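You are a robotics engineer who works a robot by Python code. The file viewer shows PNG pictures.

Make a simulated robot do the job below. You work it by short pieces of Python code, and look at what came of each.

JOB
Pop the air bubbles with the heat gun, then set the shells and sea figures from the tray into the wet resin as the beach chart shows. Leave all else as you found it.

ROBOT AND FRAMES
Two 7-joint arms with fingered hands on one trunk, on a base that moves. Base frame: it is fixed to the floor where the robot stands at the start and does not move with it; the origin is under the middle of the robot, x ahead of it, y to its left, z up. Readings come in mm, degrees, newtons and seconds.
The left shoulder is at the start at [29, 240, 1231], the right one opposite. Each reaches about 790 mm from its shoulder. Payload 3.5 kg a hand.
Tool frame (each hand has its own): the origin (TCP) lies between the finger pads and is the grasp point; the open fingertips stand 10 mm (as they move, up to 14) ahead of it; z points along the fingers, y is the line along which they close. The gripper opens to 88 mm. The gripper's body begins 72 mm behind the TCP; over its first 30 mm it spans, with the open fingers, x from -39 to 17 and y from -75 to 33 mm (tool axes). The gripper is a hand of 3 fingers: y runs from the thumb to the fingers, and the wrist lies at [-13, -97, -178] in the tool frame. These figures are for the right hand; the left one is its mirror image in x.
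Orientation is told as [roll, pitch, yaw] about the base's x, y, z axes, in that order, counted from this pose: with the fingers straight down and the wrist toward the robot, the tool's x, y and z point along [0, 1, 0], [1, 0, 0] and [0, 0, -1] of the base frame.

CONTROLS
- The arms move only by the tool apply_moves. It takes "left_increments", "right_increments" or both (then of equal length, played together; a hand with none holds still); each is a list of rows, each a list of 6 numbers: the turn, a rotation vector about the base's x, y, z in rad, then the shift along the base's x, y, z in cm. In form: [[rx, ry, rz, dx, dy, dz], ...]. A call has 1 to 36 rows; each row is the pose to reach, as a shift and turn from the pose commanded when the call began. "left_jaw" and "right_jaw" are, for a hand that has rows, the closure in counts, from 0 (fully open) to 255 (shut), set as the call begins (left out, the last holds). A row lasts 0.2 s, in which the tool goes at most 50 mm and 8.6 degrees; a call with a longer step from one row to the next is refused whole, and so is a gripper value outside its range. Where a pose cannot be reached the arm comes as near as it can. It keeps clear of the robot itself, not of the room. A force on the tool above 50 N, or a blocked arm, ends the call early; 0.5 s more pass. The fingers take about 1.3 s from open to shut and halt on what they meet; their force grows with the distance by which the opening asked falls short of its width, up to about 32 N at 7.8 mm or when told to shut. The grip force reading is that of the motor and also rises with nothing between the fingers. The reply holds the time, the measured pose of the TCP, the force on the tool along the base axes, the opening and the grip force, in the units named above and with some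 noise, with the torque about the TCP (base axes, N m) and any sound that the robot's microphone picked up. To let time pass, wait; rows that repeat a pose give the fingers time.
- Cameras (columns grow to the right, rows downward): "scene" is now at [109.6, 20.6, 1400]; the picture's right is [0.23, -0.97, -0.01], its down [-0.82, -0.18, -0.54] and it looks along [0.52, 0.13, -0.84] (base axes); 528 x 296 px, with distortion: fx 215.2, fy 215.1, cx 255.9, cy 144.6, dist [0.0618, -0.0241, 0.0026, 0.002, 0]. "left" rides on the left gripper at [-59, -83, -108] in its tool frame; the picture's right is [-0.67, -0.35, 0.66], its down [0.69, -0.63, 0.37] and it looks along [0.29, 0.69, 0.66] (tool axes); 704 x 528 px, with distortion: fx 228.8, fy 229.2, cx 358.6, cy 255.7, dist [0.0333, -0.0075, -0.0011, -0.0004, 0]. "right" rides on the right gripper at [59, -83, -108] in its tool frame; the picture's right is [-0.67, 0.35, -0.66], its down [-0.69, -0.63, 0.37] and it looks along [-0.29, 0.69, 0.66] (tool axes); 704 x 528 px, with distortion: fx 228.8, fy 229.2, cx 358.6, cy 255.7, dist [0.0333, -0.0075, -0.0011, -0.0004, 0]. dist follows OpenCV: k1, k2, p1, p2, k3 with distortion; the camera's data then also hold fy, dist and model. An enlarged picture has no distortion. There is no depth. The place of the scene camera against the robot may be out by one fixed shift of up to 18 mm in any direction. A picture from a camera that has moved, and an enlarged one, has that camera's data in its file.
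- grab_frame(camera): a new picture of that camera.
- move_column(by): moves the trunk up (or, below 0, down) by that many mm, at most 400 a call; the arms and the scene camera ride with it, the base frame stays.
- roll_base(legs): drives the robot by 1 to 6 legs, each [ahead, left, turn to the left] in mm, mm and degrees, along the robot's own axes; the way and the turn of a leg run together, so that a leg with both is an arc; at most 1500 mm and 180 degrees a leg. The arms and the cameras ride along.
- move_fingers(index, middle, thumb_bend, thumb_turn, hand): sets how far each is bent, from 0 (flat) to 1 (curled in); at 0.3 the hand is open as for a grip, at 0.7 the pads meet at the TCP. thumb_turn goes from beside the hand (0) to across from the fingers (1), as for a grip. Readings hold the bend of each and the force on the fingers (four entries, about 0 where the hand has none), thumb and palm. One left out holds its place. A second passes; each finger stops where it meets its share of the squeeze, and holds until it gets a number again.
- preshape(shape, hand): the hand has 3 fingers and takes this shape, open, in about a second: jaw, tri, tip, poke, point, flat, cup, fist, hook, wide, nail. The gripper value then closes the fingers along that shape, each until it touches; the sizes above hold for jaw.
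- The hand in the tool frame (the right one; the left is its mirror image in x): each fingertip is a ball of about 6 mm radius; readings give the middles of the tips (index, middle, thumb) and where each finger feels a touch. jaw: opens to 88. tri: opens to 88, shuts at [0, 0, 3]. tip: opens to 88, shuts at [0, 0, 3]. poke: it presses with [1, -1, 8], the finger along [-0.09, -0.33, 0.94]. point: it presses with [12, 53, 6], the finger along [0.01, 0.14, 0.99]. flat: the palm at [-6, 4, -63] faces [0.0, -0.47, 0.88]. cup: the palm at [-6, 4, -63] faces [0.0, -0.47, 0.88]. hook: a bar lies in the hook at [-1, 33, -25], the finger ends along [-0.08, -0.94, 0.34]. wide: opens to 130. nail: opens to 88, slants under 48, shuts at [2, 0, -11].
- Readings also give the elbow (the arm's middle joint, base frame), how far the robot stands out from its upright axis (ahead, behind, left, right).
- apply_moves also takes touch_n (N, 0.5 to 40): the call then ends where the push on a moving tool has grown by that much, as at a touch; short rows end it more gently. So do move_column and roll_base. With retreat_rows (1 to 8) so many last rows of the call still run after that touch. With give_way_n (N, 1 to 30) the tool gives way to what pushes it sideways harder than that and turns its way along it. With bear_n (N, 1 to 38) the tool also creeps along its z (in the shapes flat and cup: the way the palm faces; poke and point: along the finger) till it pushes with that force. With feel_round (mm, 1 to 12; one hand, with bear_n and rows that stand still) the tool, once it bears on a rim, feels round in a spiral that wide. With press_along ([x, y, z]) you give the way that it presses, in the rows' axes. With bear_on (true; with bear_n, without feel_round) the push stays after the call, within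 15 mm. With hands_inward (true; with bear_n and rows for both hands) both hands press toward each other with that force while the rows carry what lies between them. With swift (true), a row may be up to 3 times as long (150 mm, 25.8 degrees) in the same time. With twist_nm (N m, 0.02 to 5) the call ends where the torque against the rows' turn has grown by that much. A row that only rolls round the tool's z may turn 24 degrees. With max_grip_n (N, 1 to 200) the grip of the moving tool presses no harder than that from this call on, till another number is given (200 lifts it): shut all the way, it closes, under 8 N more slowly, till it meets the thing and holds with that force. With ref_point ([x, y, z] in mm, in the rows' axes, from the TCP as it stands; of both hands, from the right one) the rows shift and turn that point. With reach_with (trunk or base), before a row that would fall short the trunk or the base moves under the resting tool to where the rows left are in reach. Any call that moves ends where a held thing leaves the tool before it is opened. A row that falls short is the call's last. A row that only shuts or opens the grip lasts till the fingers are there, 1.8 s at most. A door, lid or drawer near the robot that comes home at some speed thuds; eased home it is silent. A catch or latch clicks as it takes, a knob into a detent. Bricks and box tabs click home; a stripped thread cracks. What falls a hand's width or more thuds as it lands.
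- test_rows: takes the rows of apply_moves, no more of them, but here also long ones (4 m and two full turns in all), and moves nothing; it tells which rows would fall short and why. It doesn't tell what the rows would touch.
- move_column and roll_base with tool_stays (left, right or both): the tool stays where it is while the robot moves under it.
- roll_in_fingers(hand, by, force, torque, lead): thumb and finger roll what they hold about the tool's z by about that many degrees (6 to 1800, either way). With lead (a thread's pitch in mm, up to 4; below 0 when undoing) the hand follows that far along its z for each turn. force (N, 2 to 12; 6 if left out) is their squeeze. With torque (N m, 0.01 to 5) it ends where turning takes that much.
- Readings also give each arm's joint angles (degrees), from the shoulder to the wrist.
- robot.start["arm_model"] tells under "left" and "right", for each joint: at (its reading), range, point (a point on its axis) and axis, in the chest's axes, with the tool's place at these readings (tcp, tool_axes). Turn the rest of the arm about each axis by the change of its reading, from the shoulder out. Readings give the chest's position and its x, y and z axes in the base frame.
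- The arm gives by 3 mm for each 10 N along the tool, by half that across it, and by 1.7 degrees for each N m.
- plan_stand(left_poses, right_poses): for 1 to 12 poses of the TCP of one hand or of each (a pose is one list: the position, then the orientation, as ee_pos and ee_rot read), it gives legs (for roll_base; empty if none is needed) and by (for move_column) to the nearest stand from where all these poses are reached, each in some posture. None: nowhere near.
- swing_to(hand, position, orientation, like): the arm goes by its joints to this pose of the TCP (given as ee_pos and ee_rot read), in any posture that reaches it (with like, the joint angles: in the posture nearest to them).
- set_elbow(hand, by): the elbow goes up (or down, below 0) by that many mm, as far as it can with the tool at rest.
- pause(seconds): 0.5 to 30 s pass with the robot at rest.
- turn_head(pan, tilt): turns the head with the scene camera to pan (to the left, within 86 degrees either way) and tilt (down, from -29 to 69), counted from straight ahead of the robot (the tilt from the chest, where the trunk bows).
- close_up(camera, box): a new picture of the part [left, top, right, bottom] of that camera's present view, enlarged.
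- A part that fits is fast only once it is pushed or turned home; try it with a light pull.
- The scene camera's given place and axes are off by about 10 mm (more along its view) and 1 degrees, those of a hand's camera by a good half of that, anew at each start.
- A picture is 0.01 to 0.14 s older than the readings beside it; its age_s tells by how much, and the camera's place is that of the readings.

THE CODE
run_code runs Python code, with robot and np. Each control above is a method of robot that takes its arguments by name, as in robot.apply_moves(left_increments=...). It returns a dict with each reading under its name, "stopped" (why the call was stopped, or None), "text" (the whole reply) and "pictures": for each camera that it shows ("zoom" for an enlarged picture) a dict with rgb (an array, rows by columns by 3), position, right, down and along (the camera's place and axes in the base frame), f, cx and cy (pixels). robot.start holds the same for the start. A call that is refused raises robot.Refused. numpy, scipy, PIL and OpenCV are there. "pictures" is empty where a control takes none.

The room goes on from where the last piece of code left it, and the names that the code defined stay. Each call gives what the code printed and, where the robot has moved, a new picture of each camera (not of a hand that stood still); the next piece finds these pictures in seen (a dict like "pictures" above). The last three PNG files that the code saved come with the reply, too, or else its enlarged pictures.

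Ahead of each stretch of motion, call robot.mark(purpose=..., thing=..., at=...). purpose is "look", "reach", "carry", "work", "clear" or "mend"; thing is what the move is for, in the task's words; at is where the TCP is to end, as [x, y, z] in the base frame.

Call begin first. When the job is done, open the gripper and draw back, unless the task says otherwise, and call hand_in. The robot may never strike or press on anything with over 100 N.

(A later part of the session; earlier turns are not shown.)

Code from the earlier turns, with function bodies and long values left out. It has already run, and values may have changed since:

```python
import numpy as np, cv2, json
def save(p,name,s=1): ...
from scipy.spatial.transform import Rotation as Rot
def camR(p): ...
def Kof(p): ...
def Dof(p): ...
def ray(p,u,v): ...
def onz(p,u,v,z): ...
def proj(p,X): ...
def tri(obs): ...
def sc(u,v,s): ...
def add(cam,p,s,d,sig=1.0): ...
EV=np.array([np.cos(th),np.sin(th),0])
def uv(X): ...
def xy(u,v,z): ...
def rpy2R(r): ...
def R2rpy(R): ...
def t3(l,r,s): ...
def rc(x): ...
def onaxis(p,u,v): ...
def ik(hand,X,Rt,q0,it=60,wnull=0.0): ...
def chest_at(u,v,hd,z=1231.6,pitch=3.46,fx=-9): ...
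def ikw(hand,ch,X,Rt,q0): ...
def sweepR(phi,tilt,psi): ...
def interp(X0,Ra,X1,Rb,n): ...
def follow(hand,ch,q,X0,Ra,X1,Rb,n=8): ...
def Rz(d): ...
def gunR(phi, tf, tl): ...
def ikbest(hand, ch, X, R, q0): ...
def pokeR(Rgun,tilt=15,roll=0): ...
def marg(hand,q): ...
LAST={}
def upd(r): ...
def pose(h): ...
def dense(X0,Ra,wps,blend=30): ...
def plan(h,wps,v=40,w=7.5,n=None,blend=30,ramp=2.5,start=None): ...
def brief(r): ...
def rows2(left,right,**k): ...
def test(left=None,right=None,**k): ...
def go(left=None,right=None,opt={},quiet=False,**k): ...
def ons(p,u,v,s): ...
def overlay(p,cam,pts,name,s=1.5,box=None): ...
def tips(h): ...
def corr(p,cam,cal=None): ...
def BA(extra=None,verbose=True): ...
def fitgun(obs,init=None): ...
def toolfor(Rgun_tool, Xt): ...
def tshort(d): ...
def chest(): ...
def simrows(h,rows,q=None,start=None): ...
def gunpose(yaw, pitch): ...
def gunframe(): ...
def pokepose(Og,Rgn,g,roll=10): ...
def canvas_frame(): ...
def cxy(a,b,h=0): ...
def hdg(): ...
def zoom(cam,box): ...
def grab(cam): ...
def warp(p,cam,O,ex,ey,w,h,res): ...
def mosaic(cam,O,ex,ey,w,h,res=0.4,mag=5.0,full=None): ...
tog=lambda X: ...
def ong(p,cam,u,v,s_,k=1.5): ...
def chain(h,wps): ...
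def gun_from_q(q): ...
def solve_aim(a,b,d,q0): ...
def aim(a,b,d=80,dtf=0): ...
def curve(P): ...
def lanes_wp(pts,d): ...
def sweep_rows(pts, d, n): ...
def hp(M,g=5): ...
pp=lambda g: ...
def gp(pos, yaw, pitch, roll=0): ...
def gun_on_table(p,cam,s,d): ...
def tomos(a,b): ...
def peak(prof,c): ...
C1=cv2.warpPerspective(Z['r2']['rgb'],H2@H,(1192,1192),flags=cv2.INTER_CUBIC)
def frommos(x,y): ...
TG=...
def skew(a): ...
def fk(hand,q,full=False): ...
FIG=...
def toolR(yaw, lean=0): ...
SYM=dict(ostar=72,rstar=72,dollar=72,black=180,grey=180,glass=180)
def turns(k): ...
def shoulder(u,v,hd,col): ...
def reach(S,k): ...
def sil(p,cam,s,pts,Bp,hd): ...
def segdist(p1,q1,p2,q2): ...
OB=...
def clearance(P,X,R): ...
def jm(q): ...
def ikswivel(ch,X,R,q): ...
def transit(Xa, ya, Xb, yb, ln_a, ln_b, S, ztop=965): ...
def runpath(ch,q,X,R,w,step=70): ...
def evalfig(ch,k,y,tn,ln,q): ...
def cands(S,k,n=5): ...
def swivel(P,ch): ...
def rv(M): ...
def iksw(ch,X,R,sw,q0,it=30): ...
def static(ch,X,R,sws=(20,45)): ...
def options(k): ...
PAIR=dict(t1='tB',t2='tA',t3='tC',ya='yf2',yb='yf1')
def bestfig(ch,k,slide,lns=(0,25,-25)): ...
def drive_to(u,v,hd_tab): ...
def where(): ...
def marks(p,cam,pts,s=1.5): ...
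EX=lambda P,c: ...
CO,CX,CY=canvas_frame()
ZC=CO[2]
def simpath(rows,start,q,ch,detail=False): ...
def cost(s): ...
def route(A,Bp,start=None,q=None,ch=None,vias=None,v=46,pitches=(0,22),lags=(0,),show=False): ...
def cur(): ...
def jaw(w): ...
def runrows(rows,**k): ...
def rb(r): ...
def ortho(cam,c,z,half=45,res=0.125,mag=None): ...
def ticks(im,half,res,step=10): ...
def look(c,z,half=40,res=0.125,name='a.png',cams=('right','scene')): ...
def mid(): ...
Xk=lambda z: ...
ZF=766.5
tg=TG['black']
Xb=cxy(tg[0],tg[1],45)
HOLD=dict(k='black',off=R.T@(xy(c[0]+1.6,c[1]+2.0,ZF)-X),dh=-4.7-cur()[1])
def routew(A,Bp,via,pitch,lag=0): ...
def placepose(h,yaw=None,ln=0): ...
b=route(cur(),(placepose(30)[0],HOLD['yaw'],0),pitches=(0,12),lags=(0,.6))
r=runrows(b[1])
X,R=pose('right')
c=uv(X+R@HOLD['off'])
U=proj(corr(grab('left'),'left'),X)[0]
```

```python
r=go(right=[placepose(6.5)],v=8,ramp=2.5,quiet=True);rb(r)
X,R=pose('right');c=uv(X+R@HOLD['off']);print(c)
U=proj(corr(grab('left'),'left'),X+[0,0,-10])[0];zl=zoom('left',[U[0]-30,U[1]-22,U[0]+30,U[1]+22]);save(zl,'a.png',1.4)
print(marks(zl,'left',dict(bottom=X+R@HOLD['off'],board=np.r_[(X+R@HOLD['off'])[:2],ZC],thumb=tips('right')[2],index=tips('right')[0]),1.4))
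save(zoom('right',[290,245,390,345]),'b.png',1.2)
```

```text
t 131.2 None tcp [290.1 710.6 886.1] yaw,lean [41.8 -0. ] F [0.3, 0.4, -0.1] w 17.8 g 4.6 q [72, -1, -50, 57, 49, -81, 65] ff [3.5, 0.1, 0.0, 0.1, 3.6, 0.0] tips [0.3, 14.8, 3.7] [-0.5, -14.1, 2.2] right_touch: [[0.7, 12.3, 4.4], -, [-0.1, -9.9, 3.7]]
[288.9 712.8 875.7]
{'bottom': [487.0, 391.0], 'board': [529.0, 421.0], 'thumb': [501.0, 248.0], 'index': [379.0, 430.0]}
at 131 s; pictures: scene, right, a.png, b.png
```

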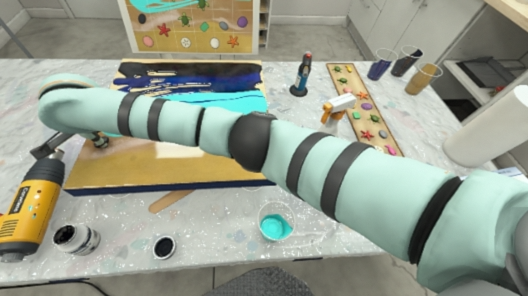

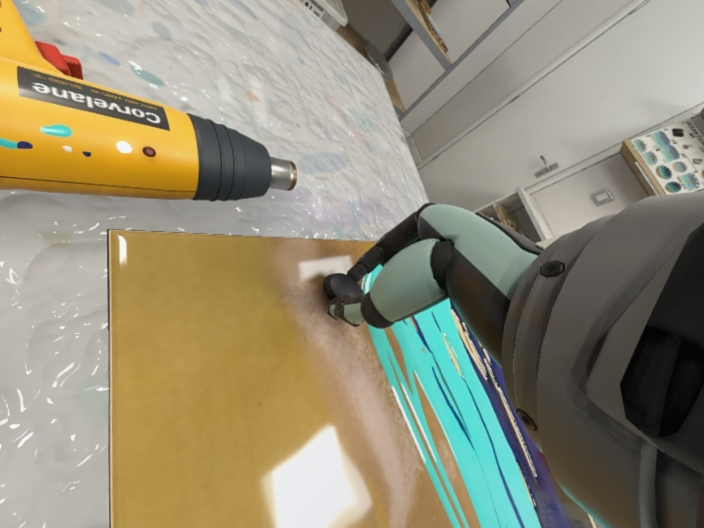

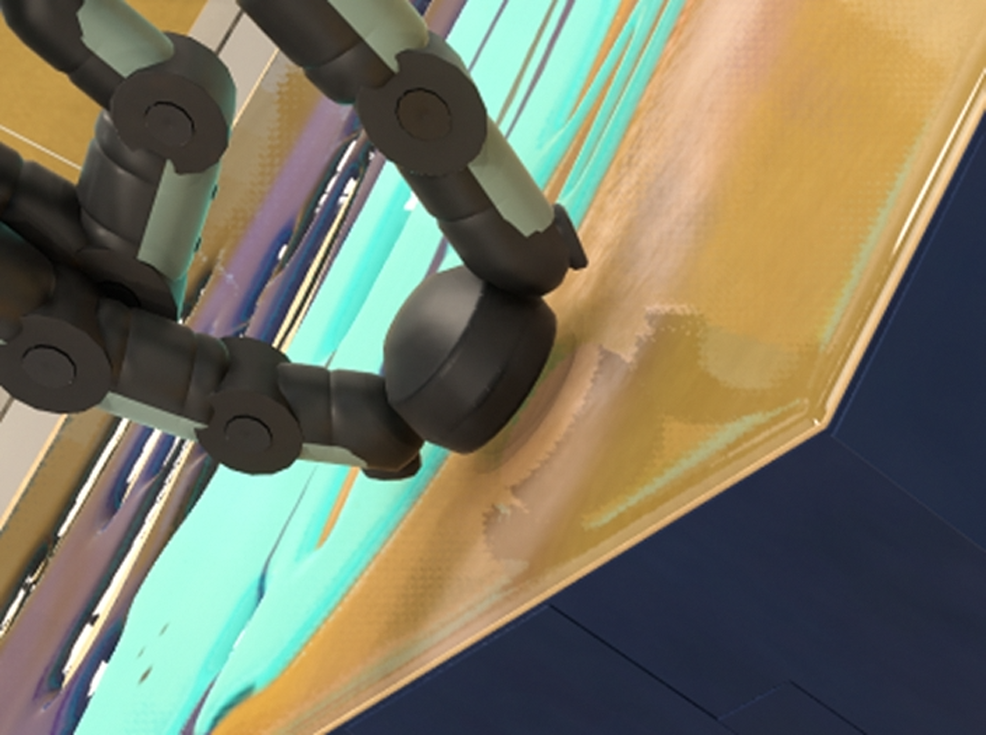

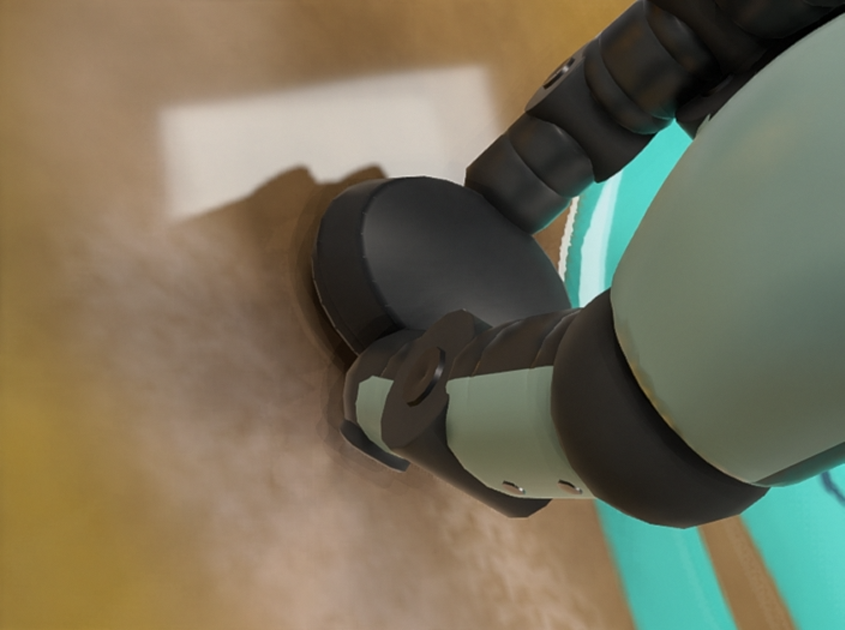

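```python
def above(k,y,ln=0,h=45):
    return (xy(FIG[k][0],FIG[k][1],ZF+h),y,ln)
def choose(k,cs,top=None):
    ch=chest();A=cur();tg=TG[PAIR.get(k,k)];out=[]
    for y,tn,ln in cs:
        b1=route(A,above(k,y,ln),pitches=(0,),lags=(0,))
        Rr=toolR(y,ln);Xa=xy(FIG[k][0],FIG[k][1],ZF+10)
        q,e,P=ikw('right',ch,Xa,Rr,b1[2]['q']);cl=clearance(P,Xa,Rr)
        b2=route((Xa,y,ln),(cxy(tg[0],tg[1],16),y+tn,ln),start=(Xa,Rr),q=q,pitches=(0,),lags=(0,))
        f=lambda b:{x:(float(v) if x=='err' else v) for x,v in b[2].items() if x!='q'}
        print((y,y+tn,ln),round(b1[0]+b2[0]),'in',f(b1),'at',round(e),round(cl[0]),cl[1:],'\n      out',f(b2))
def release_to(k,y,ln,w,wopen=None,**kw):
    r=upd(robot.apply_moves(right_increments=[[0.]*6],right_jaw=jaw(wopen or LAST['right_width']+14)));rb(r)
    b=route(cur(),above(k,y,ln),pitches=(0,12),lags=(-.6,0,.6),**kw);print(round(b[0]),{x:v for x,v in b[2].items() if x!='q'},b[3:])
    assert b[2]['cl'][0]>12 and b[2]['err']<2
    robot.mark(purpose='reach',thing=NAME[k],at=[float(x) for x in xy(FIG[k][0],FIG[k][1],ZF+10.5)])
    r=runrows(b[1],right_jaw=jaw(w));rb(r);return r
NAME=dict(t1='turtle',t2='turtle',t3='turtle',ya='yellow fish',yb='yellow fish',pfish='pink fish',boat='boat',pink='pink shell',purple='purple shell',white='white shell',ostar='orange starfish',rstar='red starfish',dollar='sand dollar',glass='sea glass',black='black pebble',grey='grey pebble')
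choose('glass',[(0,-43,0),(0,137,0),(-90,137,0),(90,-43,0)])
```

```text
(0, -43, 0) 109 in {'err': 0.3, 'cl': (48, 'upper', 'sprayhead'), 'jm': (23, 2), 'dq': 11, 'sw': 34, 'j6': 73, 'n': 24} at 0 42 ('palm', 'top') 
      out {'err': 0.3, 'cl': (7, 'upper', 'cupT'), 'jm': (3, 2), 'dq': 17, 'sw': -7, 'j6': 69, 'n': 20}
(0, 137, 0) 34 in {'err': 0.3, 'cl': (48, 'upper', 'sprayhead'), 'jm': (23, 2), 'dq': 11, 'sw': 34, 'j6': 73, 'n': 24} at 0 42 ('palm', 'top') 
      out {'err': 0.1, 'cl': (36, 'fore', 'sprayhead'), 'jm': (35, 6), 'dq': 11, 'sw': 33, 'j6': 69, 'n': 20}
(-90, 47, 0) 136 in {'err': 0.3, 'cl': (8, 'fore', 'sprayhead'), 'jm': (23, 2), 'dq': 9, 'sw': 49, 'j6': 83, 'n': 23} at 0 -4 ('fore', 'sprayhead') 
      out {'err': 0.3, 'cl': (1, 'fore', 'sprayhead'), 'jm': (18, 6), 'dq': 12, 'sw': 36, 'j6': 104, 'n': 20}
(90, 47, 0) 871 in {'err': 49.1, 'cl': (48, 'upper', 'sprayhead'), 'jm': (-3, 4), 'dq': 32, 'sw': -15, 'j6': 83, 'n': 23} at 58 42 ('palm', 'top') 
      out {'err': 168.6, 'cl': (76, 'fing', 'torchhead'), 'jm': (-7, 4), 'dq': 11, 'sw': -169, 'j6': 91, 'n': 19}
at 131 s; pictures: none, as the robot has not moved
```

```python
robot.mark(purpose='clear',thing='black pebble',at=[float(x) for x in pose('right')[0]+[0,0,40]])
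r=release_to('glass',0,0,42)
pp_=look(FIG['glass'][:2],ZF+8,half=40)
def check(k,name='b.png',half=35,cam='scene',h=8):
    tg=TG[PAIR.get(k,k)];res=0.125;O=cxy(tg[0]-half,tg[1]-half,h);g=grab(cam);q=corr(g,cam);H_,W_=g['rgb'].shape[:2]
    U=proj(q,[O+CX*a+CY*b for a in(0,2*half) for b in(0,2*half)]);lo=np.maximum(U.min(0)-3,0);hi=np.minimum(U.max(0)+3,[W_,H_])
    im,m=warp(zoom(cam,[*lo,*hi]),cam,O,CX,CY,2*half,2*half,res)
    x0,y0=tomos(tg[0]-half,tg[1]+half);M=np.array([[res/.4,0,x0+.5*res/.4],[0,res/.4,y0+.5*res/.4]])
    ci=cv2.warpAffine(C1,M,im.shape[1::-1],flags=cv2.INTER_CUBIC|cv2.WARP_INVERSE_MAP)
    out=np.hstack([ticks(im,half,res,5*2),ticks(ci,half,res,10)])
    if name:save(out,name)
    return out
_=check('black',half=40)
```

```text
t 132.5 None tcp [290.5 710.5 886.1] yaw,lean [41.7  0.1] F [0.2, 0.4, -0.2] w 32.8 g 0.0 q [72, -1, -50, 57, 49, -81, 66] ff [0.0, 0.0, 0.0, 0.1, 0.0, 0.0] tips [-0.1, 22.7, 3.1] [0.3, -23.2, 1.3]
15 {'err': np.float64(0.3), 'cl': (47, 'upper', 'sprayhead'), 'jm': (23, 2), 'dq': 10, 'sw': 46, 'j6': 68, 'n': 23} ((850, 880, 1015, 930), 0, -0.6)
t 138.0 None tcp [1032.1  886.5  812. ] yaw,lean [ 0.2 -0.1] F [-0.2, -0.3, 0.0] w 41.5 g 0.0 q [15, 50, 14, 68, 64, -66, 17] ff [0.1, 0.1, 0.0, 0.1, 0.0, 0.1] tips [0.2, 27.4, 3.8] [-0.4, -27.9, 2.5]
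at 138 s; pictures: scene, right, a.png, b.png
```

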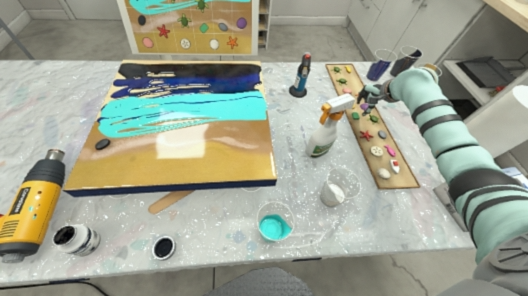

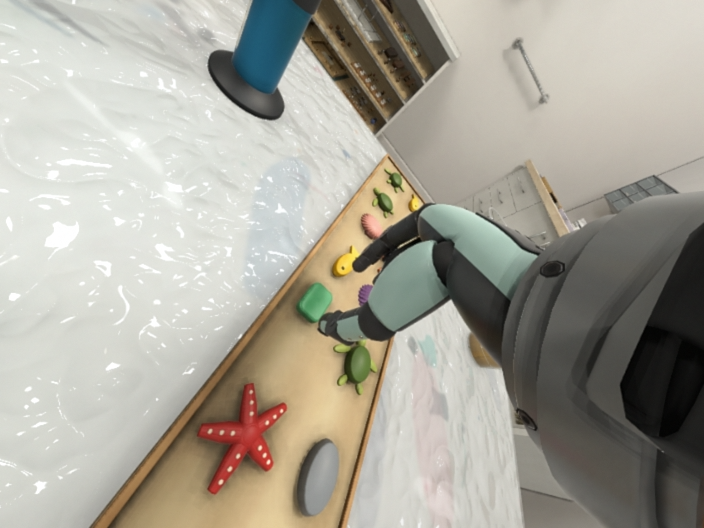

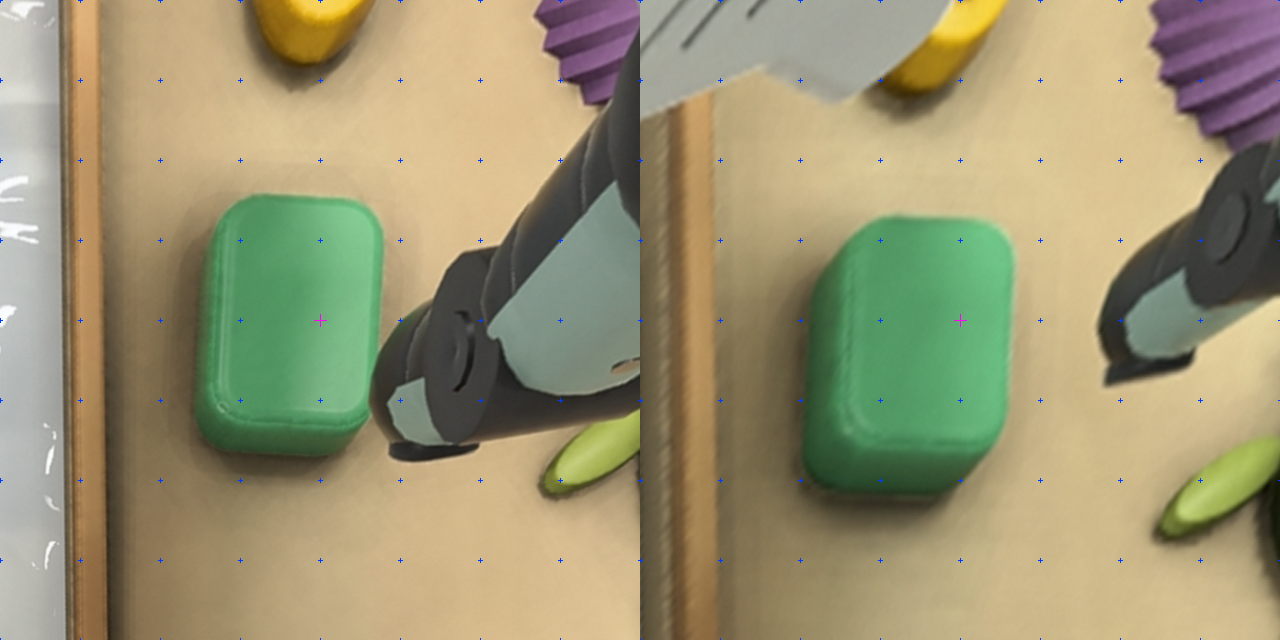

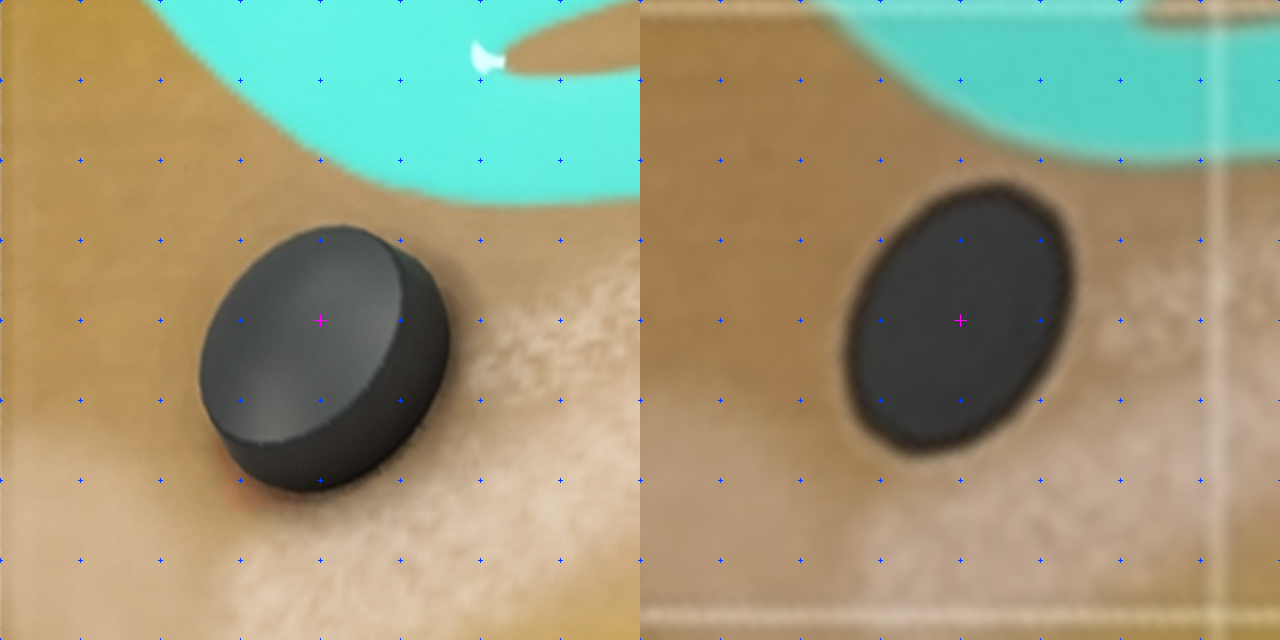

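```python
rr=robot.grab_frame(camera='right');print([k for k in rr if k!='pictures'])
CAMT=None
def refresh():
    rr=robot.grab_frame(camera='right')
    if 'right_ee_pos' in rr: upd(rr);return
    global CAMT
    p=rr['pictures']['right'];X,R=pose('right')
    LAST['right_ee_pos']=list(np.array(p['position'])-R@np.array([59.4,-83.3,-107.6]) if CAMT is None else np.array(p['position'])-R@CAMT)
X,R=np.array(robot.start['right_ee_pos']),rpy2R(robot.start['right_ee_rot']);print(R.T@(robot.start['pictures']['right']['position']-X))
X,R=pose('right');print(R.T@(seen['right']['position']-X),R.T@(rr['pictures']['right']['position']-X))
```

```text
['stopped', 'text', 'taken']
[  60.6  -84.6 -104.7]
[  59.4  -82.6 -106. ] [  59.4  -82.6 -106. ]
at 138 s; pictures: none, as the robot has not moved
```

```python
def pick(k,c,yaw,ln=0,head=None,w=None,dz=0.0,grip=4,zlook=8,half=35):
    R=toolR(yaw,ln);mid_=np.array([0,-0.3,3.0]);zc=ZF+7.4+dz
    Xk=xy(c[0],c[1],zc)-R@mid_
    robot.mark(purpose='reach',thing=NAME[k],at=[float(x) for x in Xk])
    r=go(right=[(Xk+[0,0,16],R),(Xk,R)],v=10,w=6,blend=10,ramp=3,opt=dict(right_jaw=jaw(w)) if w else {},quiet=True);rb(r)
    if r['stopped'] or max(r['right_finger forces'])>5: print('TOUCHED');return r
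    X,_=pose('right');dv=(Xk-X)/10;dv[:2]*=.7
    r=upd(robot.apply_moves(right_increments=[[0,0,0,*map(float,dv)]]*2,right_jaw=255,max_grip_n=grip));rb(r)
    for i in range(3):
        if min(r['right_finger forces'][0],r['right_finger forces'][4])>1.2: break
        r=upd(robot.pause(seconds=0.5));rb(r)
    X,R=pose('right');look(uv(X+R@mid_)[:2],ZF+zlook,half=half,res=half/320)
    return r
def sethold(k,d,head,want=None):
    # d: the figure's reference point in the last flat picture, from its cross
    X,R=pose('right');c=uv(X+R@np.array([0,-0.3,3.0]));_,y,ln=cur();tg=TG[PAIR.get(k,k)]
    yaw=y+tg[2]+0.4-head;s=SYM.get(k,360)
    yaw=yaw+s*round((want-yaw)/s)
    HOLD.clear();HOLD.update(k=k,off=R.T@(xy(c[0]+d[0],c[1]+d[1],ZF)-X),yaw=yaw,ln=ln);print(HOLD)
def carry(h=16,**kw):
    Xb,Rb=placepose(h)
    b=route(cur(),(Xb,HOLD['yaw'],HOLD['ln']),pitches=(0,12),lags=(-.6,0,.6),**kw);print(round(b[0]),{x:v for x,v in b[2].items() if x!='q'},b[3:])
    assert b[2]['cl'][0]>12 and b[2]['err']<2
    rows=b[1];first=np.array(rows[0]);rows=[list(first*.35)]+rows
    robot.mark(purpose='carry',thing=NAME[HOLD['k']],at=[float(x) for x in placepose(5.5)[0]])
    r=runrows([[float(x) for x in rw] for rw in rows]);rb(r);return r
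def inhand(zlook=8,half=35):
    X,R=pose('right');c=uv(X+R@HOLD['off']);print('predicted',c,'target',uv(cxy(*TG[PAIR.get(HOLD['k'],HOLD['k'])][:2])))
    look(c[:2],c[2]+zlook,half=half,res=half/320)
    U=proj(corr(grab('left'),'left'),X)[0];s=np.clip(13000/np.linalg.norm(X-np.array(LAST['left_ee_pos'])),22,40);save(zoom('left',[U[0]-s*1.33,U[1]-s,U[0]+s*1.33,U[1]+s]),'b.png',1)
r=pick('glass',(FIG['glass'][0]-2.8,FIG['glass'][1]+.8),-1.5,w=40)
```

```text
t 139.7 None tcp [1028.9  886.8  777. ] yaw,lean [-1.7 -0.1] F [0.5, 0.2, -1.1] w 40.2 g 0.1 q [16, 48, 12, 63, 60, -61, 16] ff [0.0, 0.1, 0.0, 0.0, 0.0, 0.0] tips [0.0, 26.1, 2.9] [0.3, -27.2, 1.6]
t 141.2 None tcp [1028.6  888.3  776. ] yaw,lean [-1.7 -0. ] F [0.1, 0.1, 0.2] w 26.4 g 4.5 q [17, 48, 12, 63, 60, -61, 15] ff [3.3, 0.0, 0.0, 0.0, 3.2, 0.0] tips [0.1, 17.8, 2.8] [0.2, -21.1, 1.8] right_touch: [[0.3, 14.6, 2.7], -, [-0.1, -15.7, 1.7]]
at 141 s; pictures: scene, right, a.png
```

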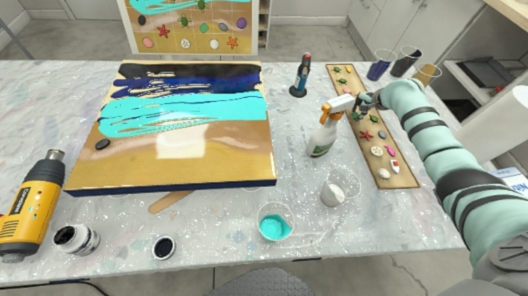

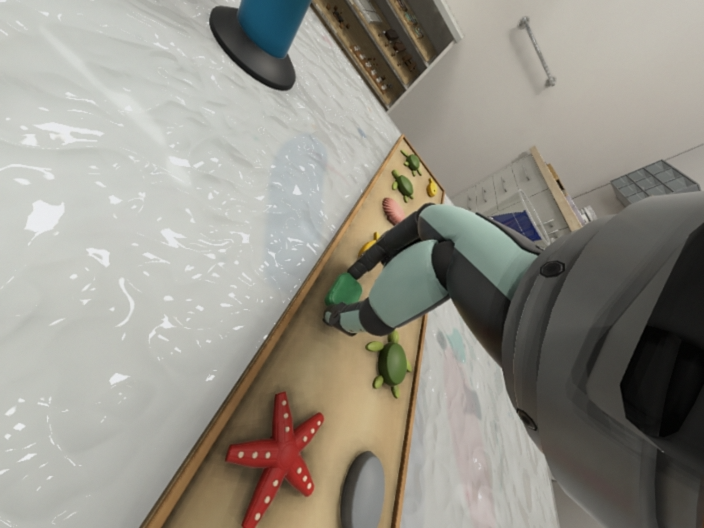

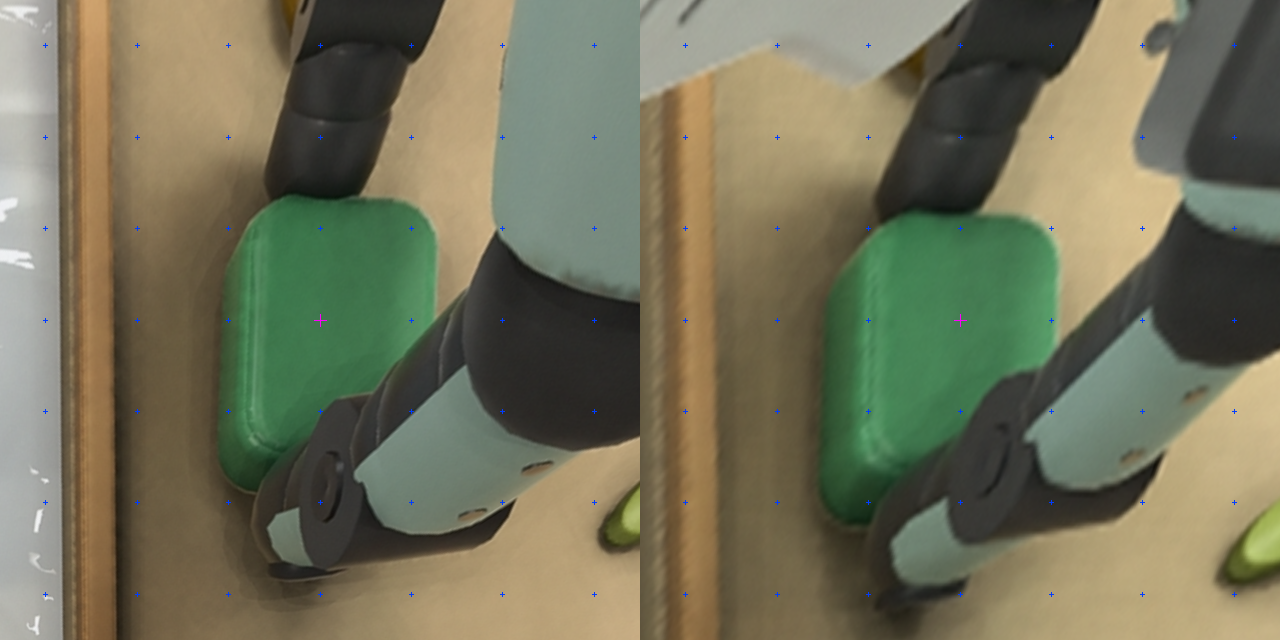

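```python
sethold('glass',(2.0,-0.8),88.5,want=137)
r=carry();inhand()
```

```text
{'k': 'glass', 'off': array([-2. , -1. ,  9.5]), 'yaw': np.float64(137.2), 'ln': np.float64(-1.3975499085842528e-17)}
13 {'err': np.float64(0.2), 'cl': (40, 'fore', 'sprayhead'), 'jm': (35, 5), 'dq': 12, 'sw': 43, 'j6': 63, 'n': 20} ((850, 820, 1035, 940), 0, 0)
t 146.6 None tcp [514.  694.2 895.7] yaw,lean [137.    0.1] F [-0.1, -0.6, 0.4] w 26.4 g 3.6 q [54, 24, -30, 80, 122, -119, -29] ff [3.2, 0.0, 0.0, 0.0, 3.2, 0.0] tips [0.1, 17.8, 2.8] [0.2, -21.1, 1.8] right_touch: [[0.0, 13.9, 3.2], -, [-0.1, -16.3, 2.0]]
predicted [513.2 696.3 886.2] target [513.5 695.4 870. ]
at 147 s; pictures: scene, right, a.png, b.png
```

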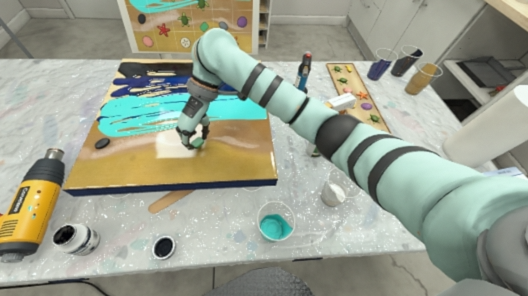

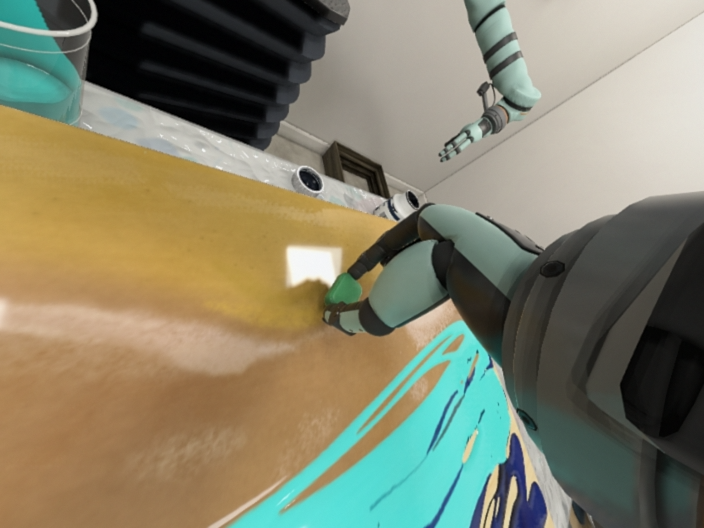

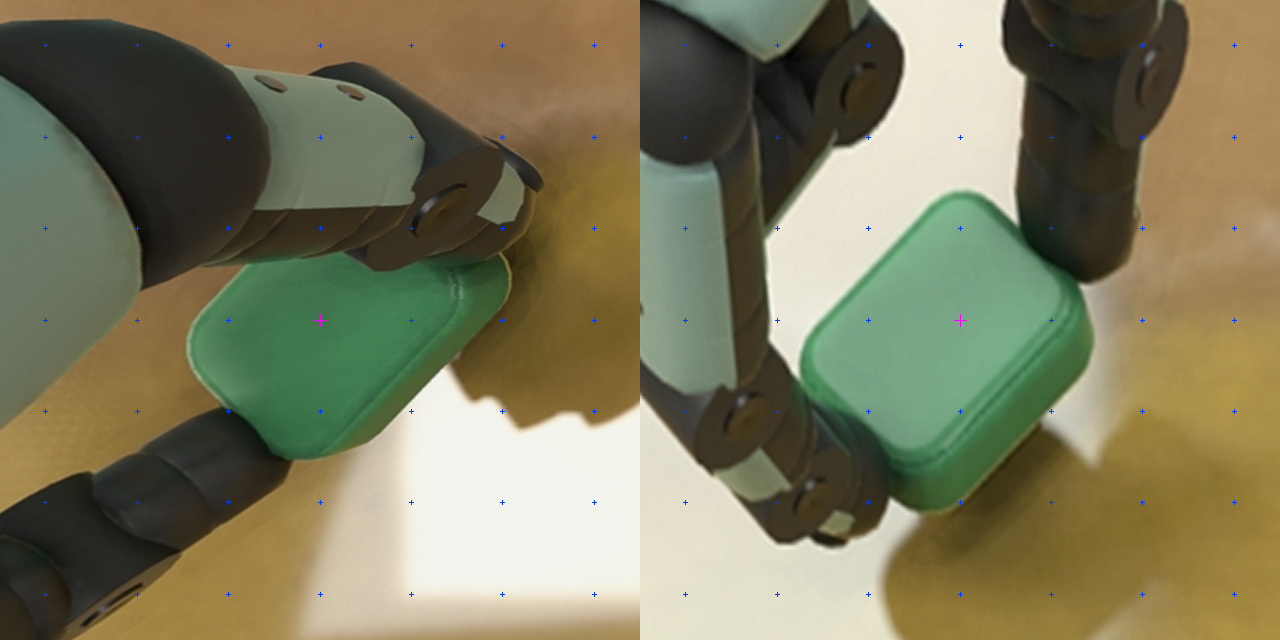

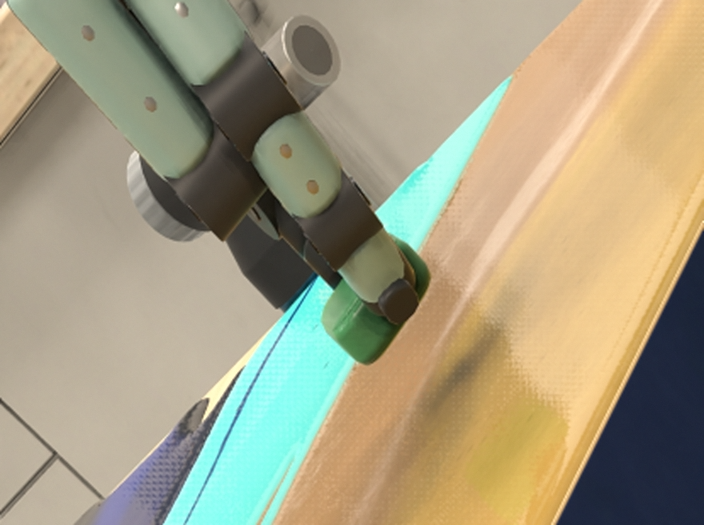

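```python
def setdown(h=6.0,d=(0,0),dyaw=0):
    HOLD['yaw']+=dyaw;X,R=placepose(h);X=X+xy(d[0],d[1],0)
    r=go(right=[(X,R)],v=6,ramp=2,quiet=True);rb(r);X,R=pose('right');print('bottom at',(uv(X+R@HOLD['off'])-[0,0,ZC]).round(1))
    robot.mark(purpose='clear',thing=NAME[HOLD['k']],at=[float(x) for x in X+[0,0,40]])
setdown()
r=release_to('rstar',20,0,34)
look(FIG['rstar'][:2],ZF+5,half=40);_=check('glass',half=40,h=11)
```

```text
t 147.9 None tcp [514.5 694.1 885. ] yaw,lean [137.3  -0.1] F [1.1, -1.0, 0.0] w 26.4 g 3.6 q [53, 24, -30, 79, 121, -119, -30] ff [3.3, 0.0, 0.0, 0.0, 3.2, 0.0] tips [0.1, 17.8, 2.8] [0.2, -21.1, 1.8] right_touch: [[0.3, 13.7, 3.0], -, [0.6, -15.5, 1.9]]
bottom at [513.7 696.2   5.5]
t 149.1 None tcp [514.5 694.  885.1] yaw,lean [137.3  -0. ] F [0.2, -0.6, -0.4] w 39.2 g 0.1 q [53, 24, -30, 79, 121, -119, -30] ff [0.0, 0.1, 0.0, 0.0, 0.1, 0.0] tips [0.1, 25.8, 4.1] [0.2, -25.6, 2.1]
16 {'err': np.float64(0.1), 'cl': (40, 'fore', 'sprayhead'), 'jm': (30, 5), 'dq': 10, 'sw': 54, 'j6': 71, 'n': 19} ((850, 820, 1035, 940), 0, 0)
t 153.4 None tcp [1036.9  798.3  811.4] yaw,lean [20.2 -0. ] F [0.2, 0.5, -0.2] w 34.3 g 0.2 q [-2, 47, 27, 84, 82, -75, -5] ff [0.1, 0.0, 0.0, 0.1, 0.0, 0.0] tips [0.3, 22.4, 3.4] [-0.3, -23.8, 3.0]
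at 153 s; pictures: scene, right, a.png, b.png
```

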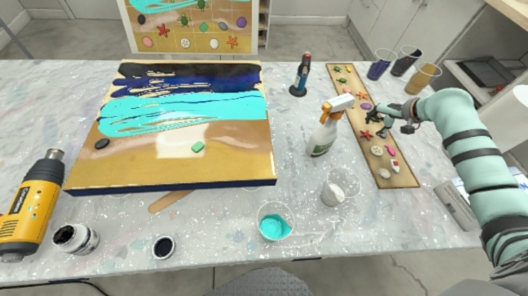

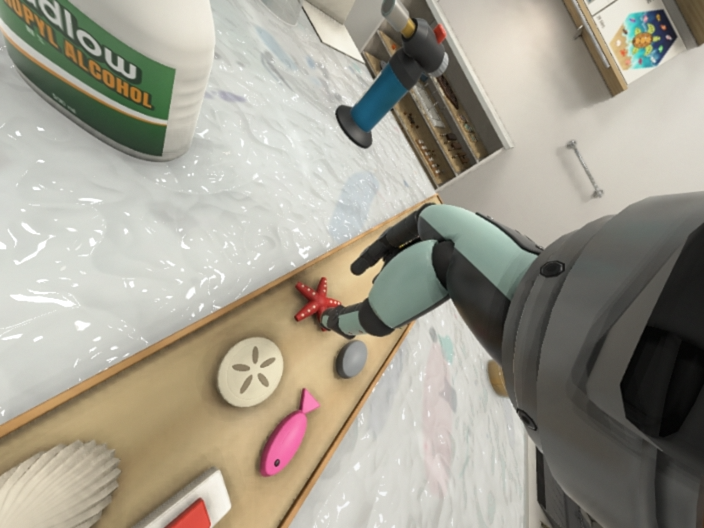

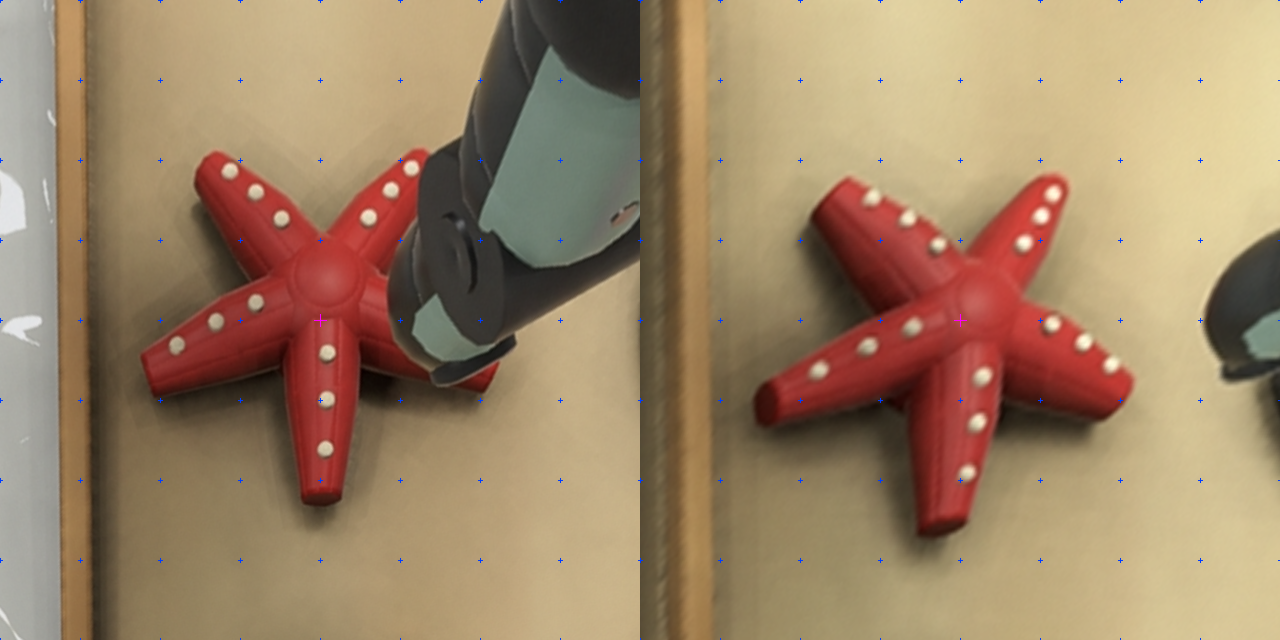

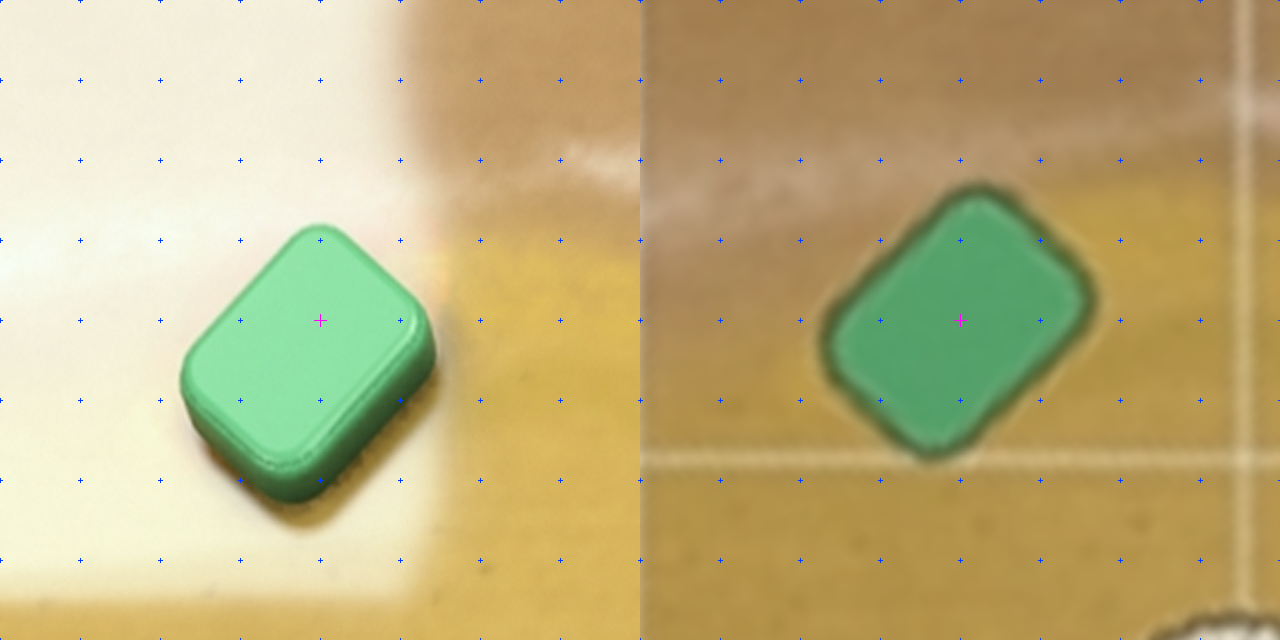

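```python
def pick(k,c,yaw,ln=0,w=None,dz=0.0,grip=4,zlook=8,half=35,guard=False):
    R=toolR(yaw,ln);mid_=np.array([0,-0.5,3.0]);zc=ZF+7.2+dz
    Xk=xy(c[0],c[1],zc)-R@mid_
    robot.mark(purpose='reach',thing=NAME[k],at=[float(x) for x in Xk])
    opt=dict(right_jaw=jaw(w)) if w else {}
    if guard: opt['touch_n']=3
    r=go(right=[(Xk+[0,0,16],R),(Xk,R)],v=(5 if guard else 10),w=6,blend=10,ramp=(0 if guard else 3),opt=opt,quiet=True);rb(r)
    X,_=pose('right')
    if X[2]>Xk[2]+1.8 or max(r['right_finger forces'])>5: print('TOUCHED');look(c,ZF+zlook,half=half,res=half/320);return r
    dv=(Xk-X)/10*.6
    r=upd(robot.apply_moves(right_increments=[[0,0,0,*map(float,dv)]]*2,right_jaw=255,max_grip_n=grip));rb(r)
    for i in range(3):
        if min(r['right_finger forces'][0],r['right_finger forces'][4])>1.2: break
        r=upd(robot.pause(seconds=0.5));rb(r)
    X,R=pose('right');look(uv(X+R@np.array([0,-0.3,3.0]))[:2],ZF+zlook,half=half,res=half/320)
    return r
r=pick('rstar',(FIG['rstar'][0]+4.0,FIG['rstar'][1]+2.0),19,guard=True,zlook=5)
```

```text
t 156.0 None tcp [1040.9  803.7  777.8] yaw,lean [19.1 -0. ] F [-1.2, 0.5, -0.5] w 34.3 g 0.0 q [1, 44, 25, 77, 79, -70, -11] ff [0.0, 0.1, 0.0, 0.1, 0.0, 0.1] tips [0.3, 22.4, 3.4] [-0.3, -23.8, 3.0]
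t 156.9 None tcp [1038.8  802.3  778.3] yaw,lean [19.1 -0. ] F [0.7, 1.2, 0.7] w 17.6 g 2.6 q [1, 44, 25, 77, 79, -70, -10] ff [1.2, 0.0, 0.0, 0.1, 1.2, 0.0] tips [0.3, 16.8, 3.0] [-0.2, -14.8, 3.2] right_touch: [[0.1, 12.9, 3.2], -, [0.1, -10.5, 3.8]]
t 157.4 None tcp [1038.9  802.3  778.2] yaw,lean [19.1 -0. ] F [-0.3, 0.4, -1.1] w 19.5 g 4.2 q [1, 44, 25, 77, 79, -70, -10] ff [4.0, 0.0, 0.1, 0.0, 3.9, 0.0] tips [-0.1, 16.0, 3.6] [0.5, -13.6, 1.7] right_touch: [[0.8, 12.6, 3.0], -, [-0.9, -10.2, 1.3]]
at 157 s; pictures: scene, right, a.png
```

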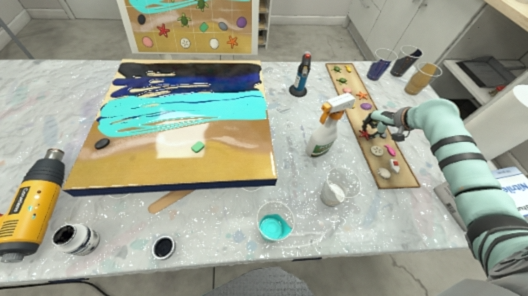

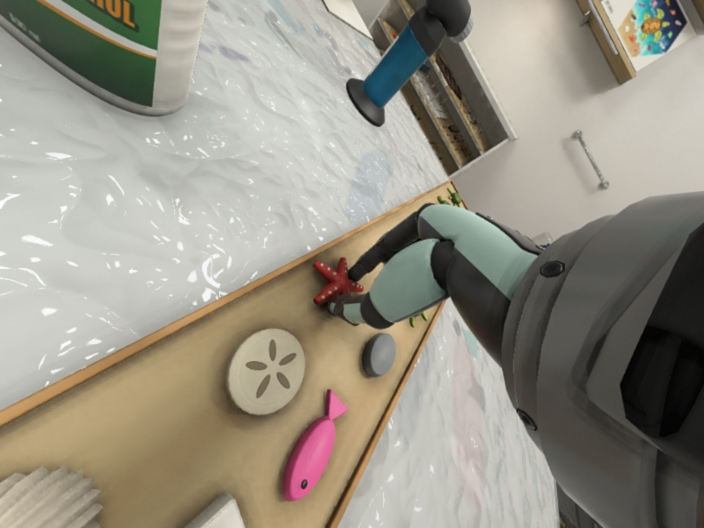

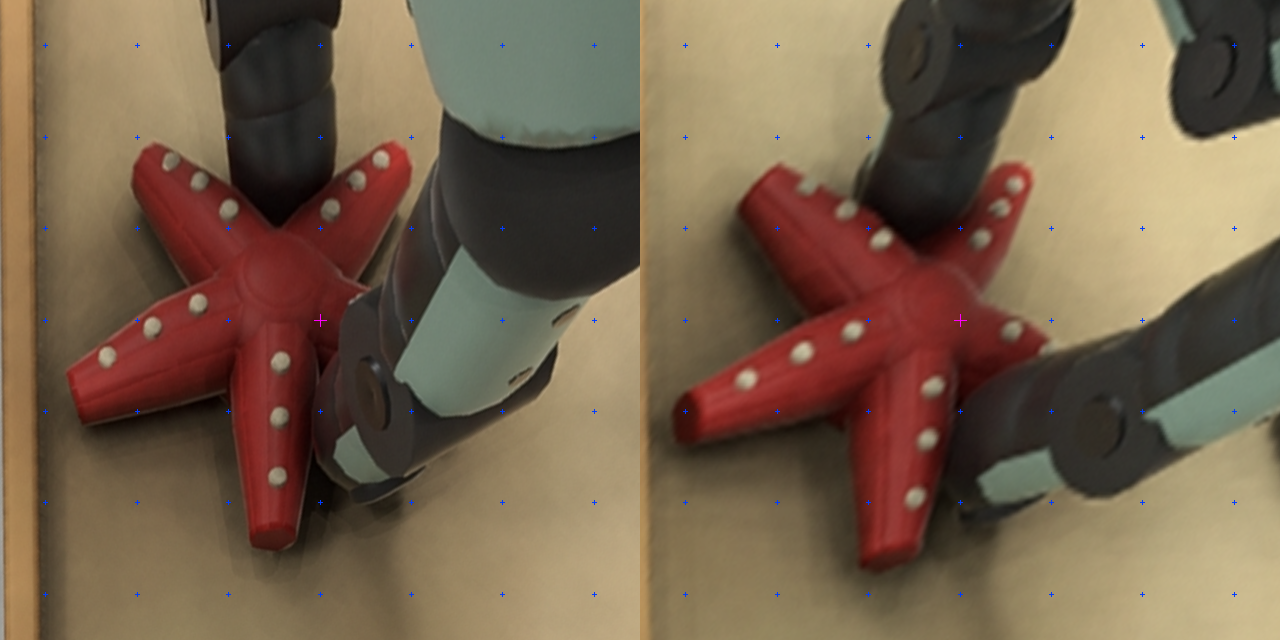

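```python
sethold('rstar',(-5.3,-1.1),-89.5,want=40)
r=carry();inhand(zlook=5)
```

```text
{'k': 'rstar', 'off': array([ 5.4,  0.4, 11.7]), 'yaw': np.float64(41.000000000000014), 'ln': np.float64(-1.1882520503285e-18)}
14 {'err': np.float64(0.3), 'cl': (49, 'fore', 'sprayhead'), 'jm': (31, 2), 'dq': 6, 'sw': 44, 'j6': 72, 'n': 22} ((850, 905, 975, 915), 0, -0.6)
t 162.8 None tcp [362.9 682.2 899.3] yaw,lean [40.8 -0.2] F [0.1, 0.0, 0.4] w 18.6 g 4.4 q [61, 11, -51, 87, 53, -97, 78] ff [4.9, 0.0, 0.0, 0.0, 4.2, 0.0] tips [-0.1, 16.0, 3.6] [0.9, -13.0, 2.2] right_touch: [[0.1, 12.9, 2.9], -, [-0.4, -9.6, 2.5]]
predicted [358.5 679.  887.6] target [359.3 679.1 870. ]
at 163 s; pictures: scene, right, a.png, b.png
```

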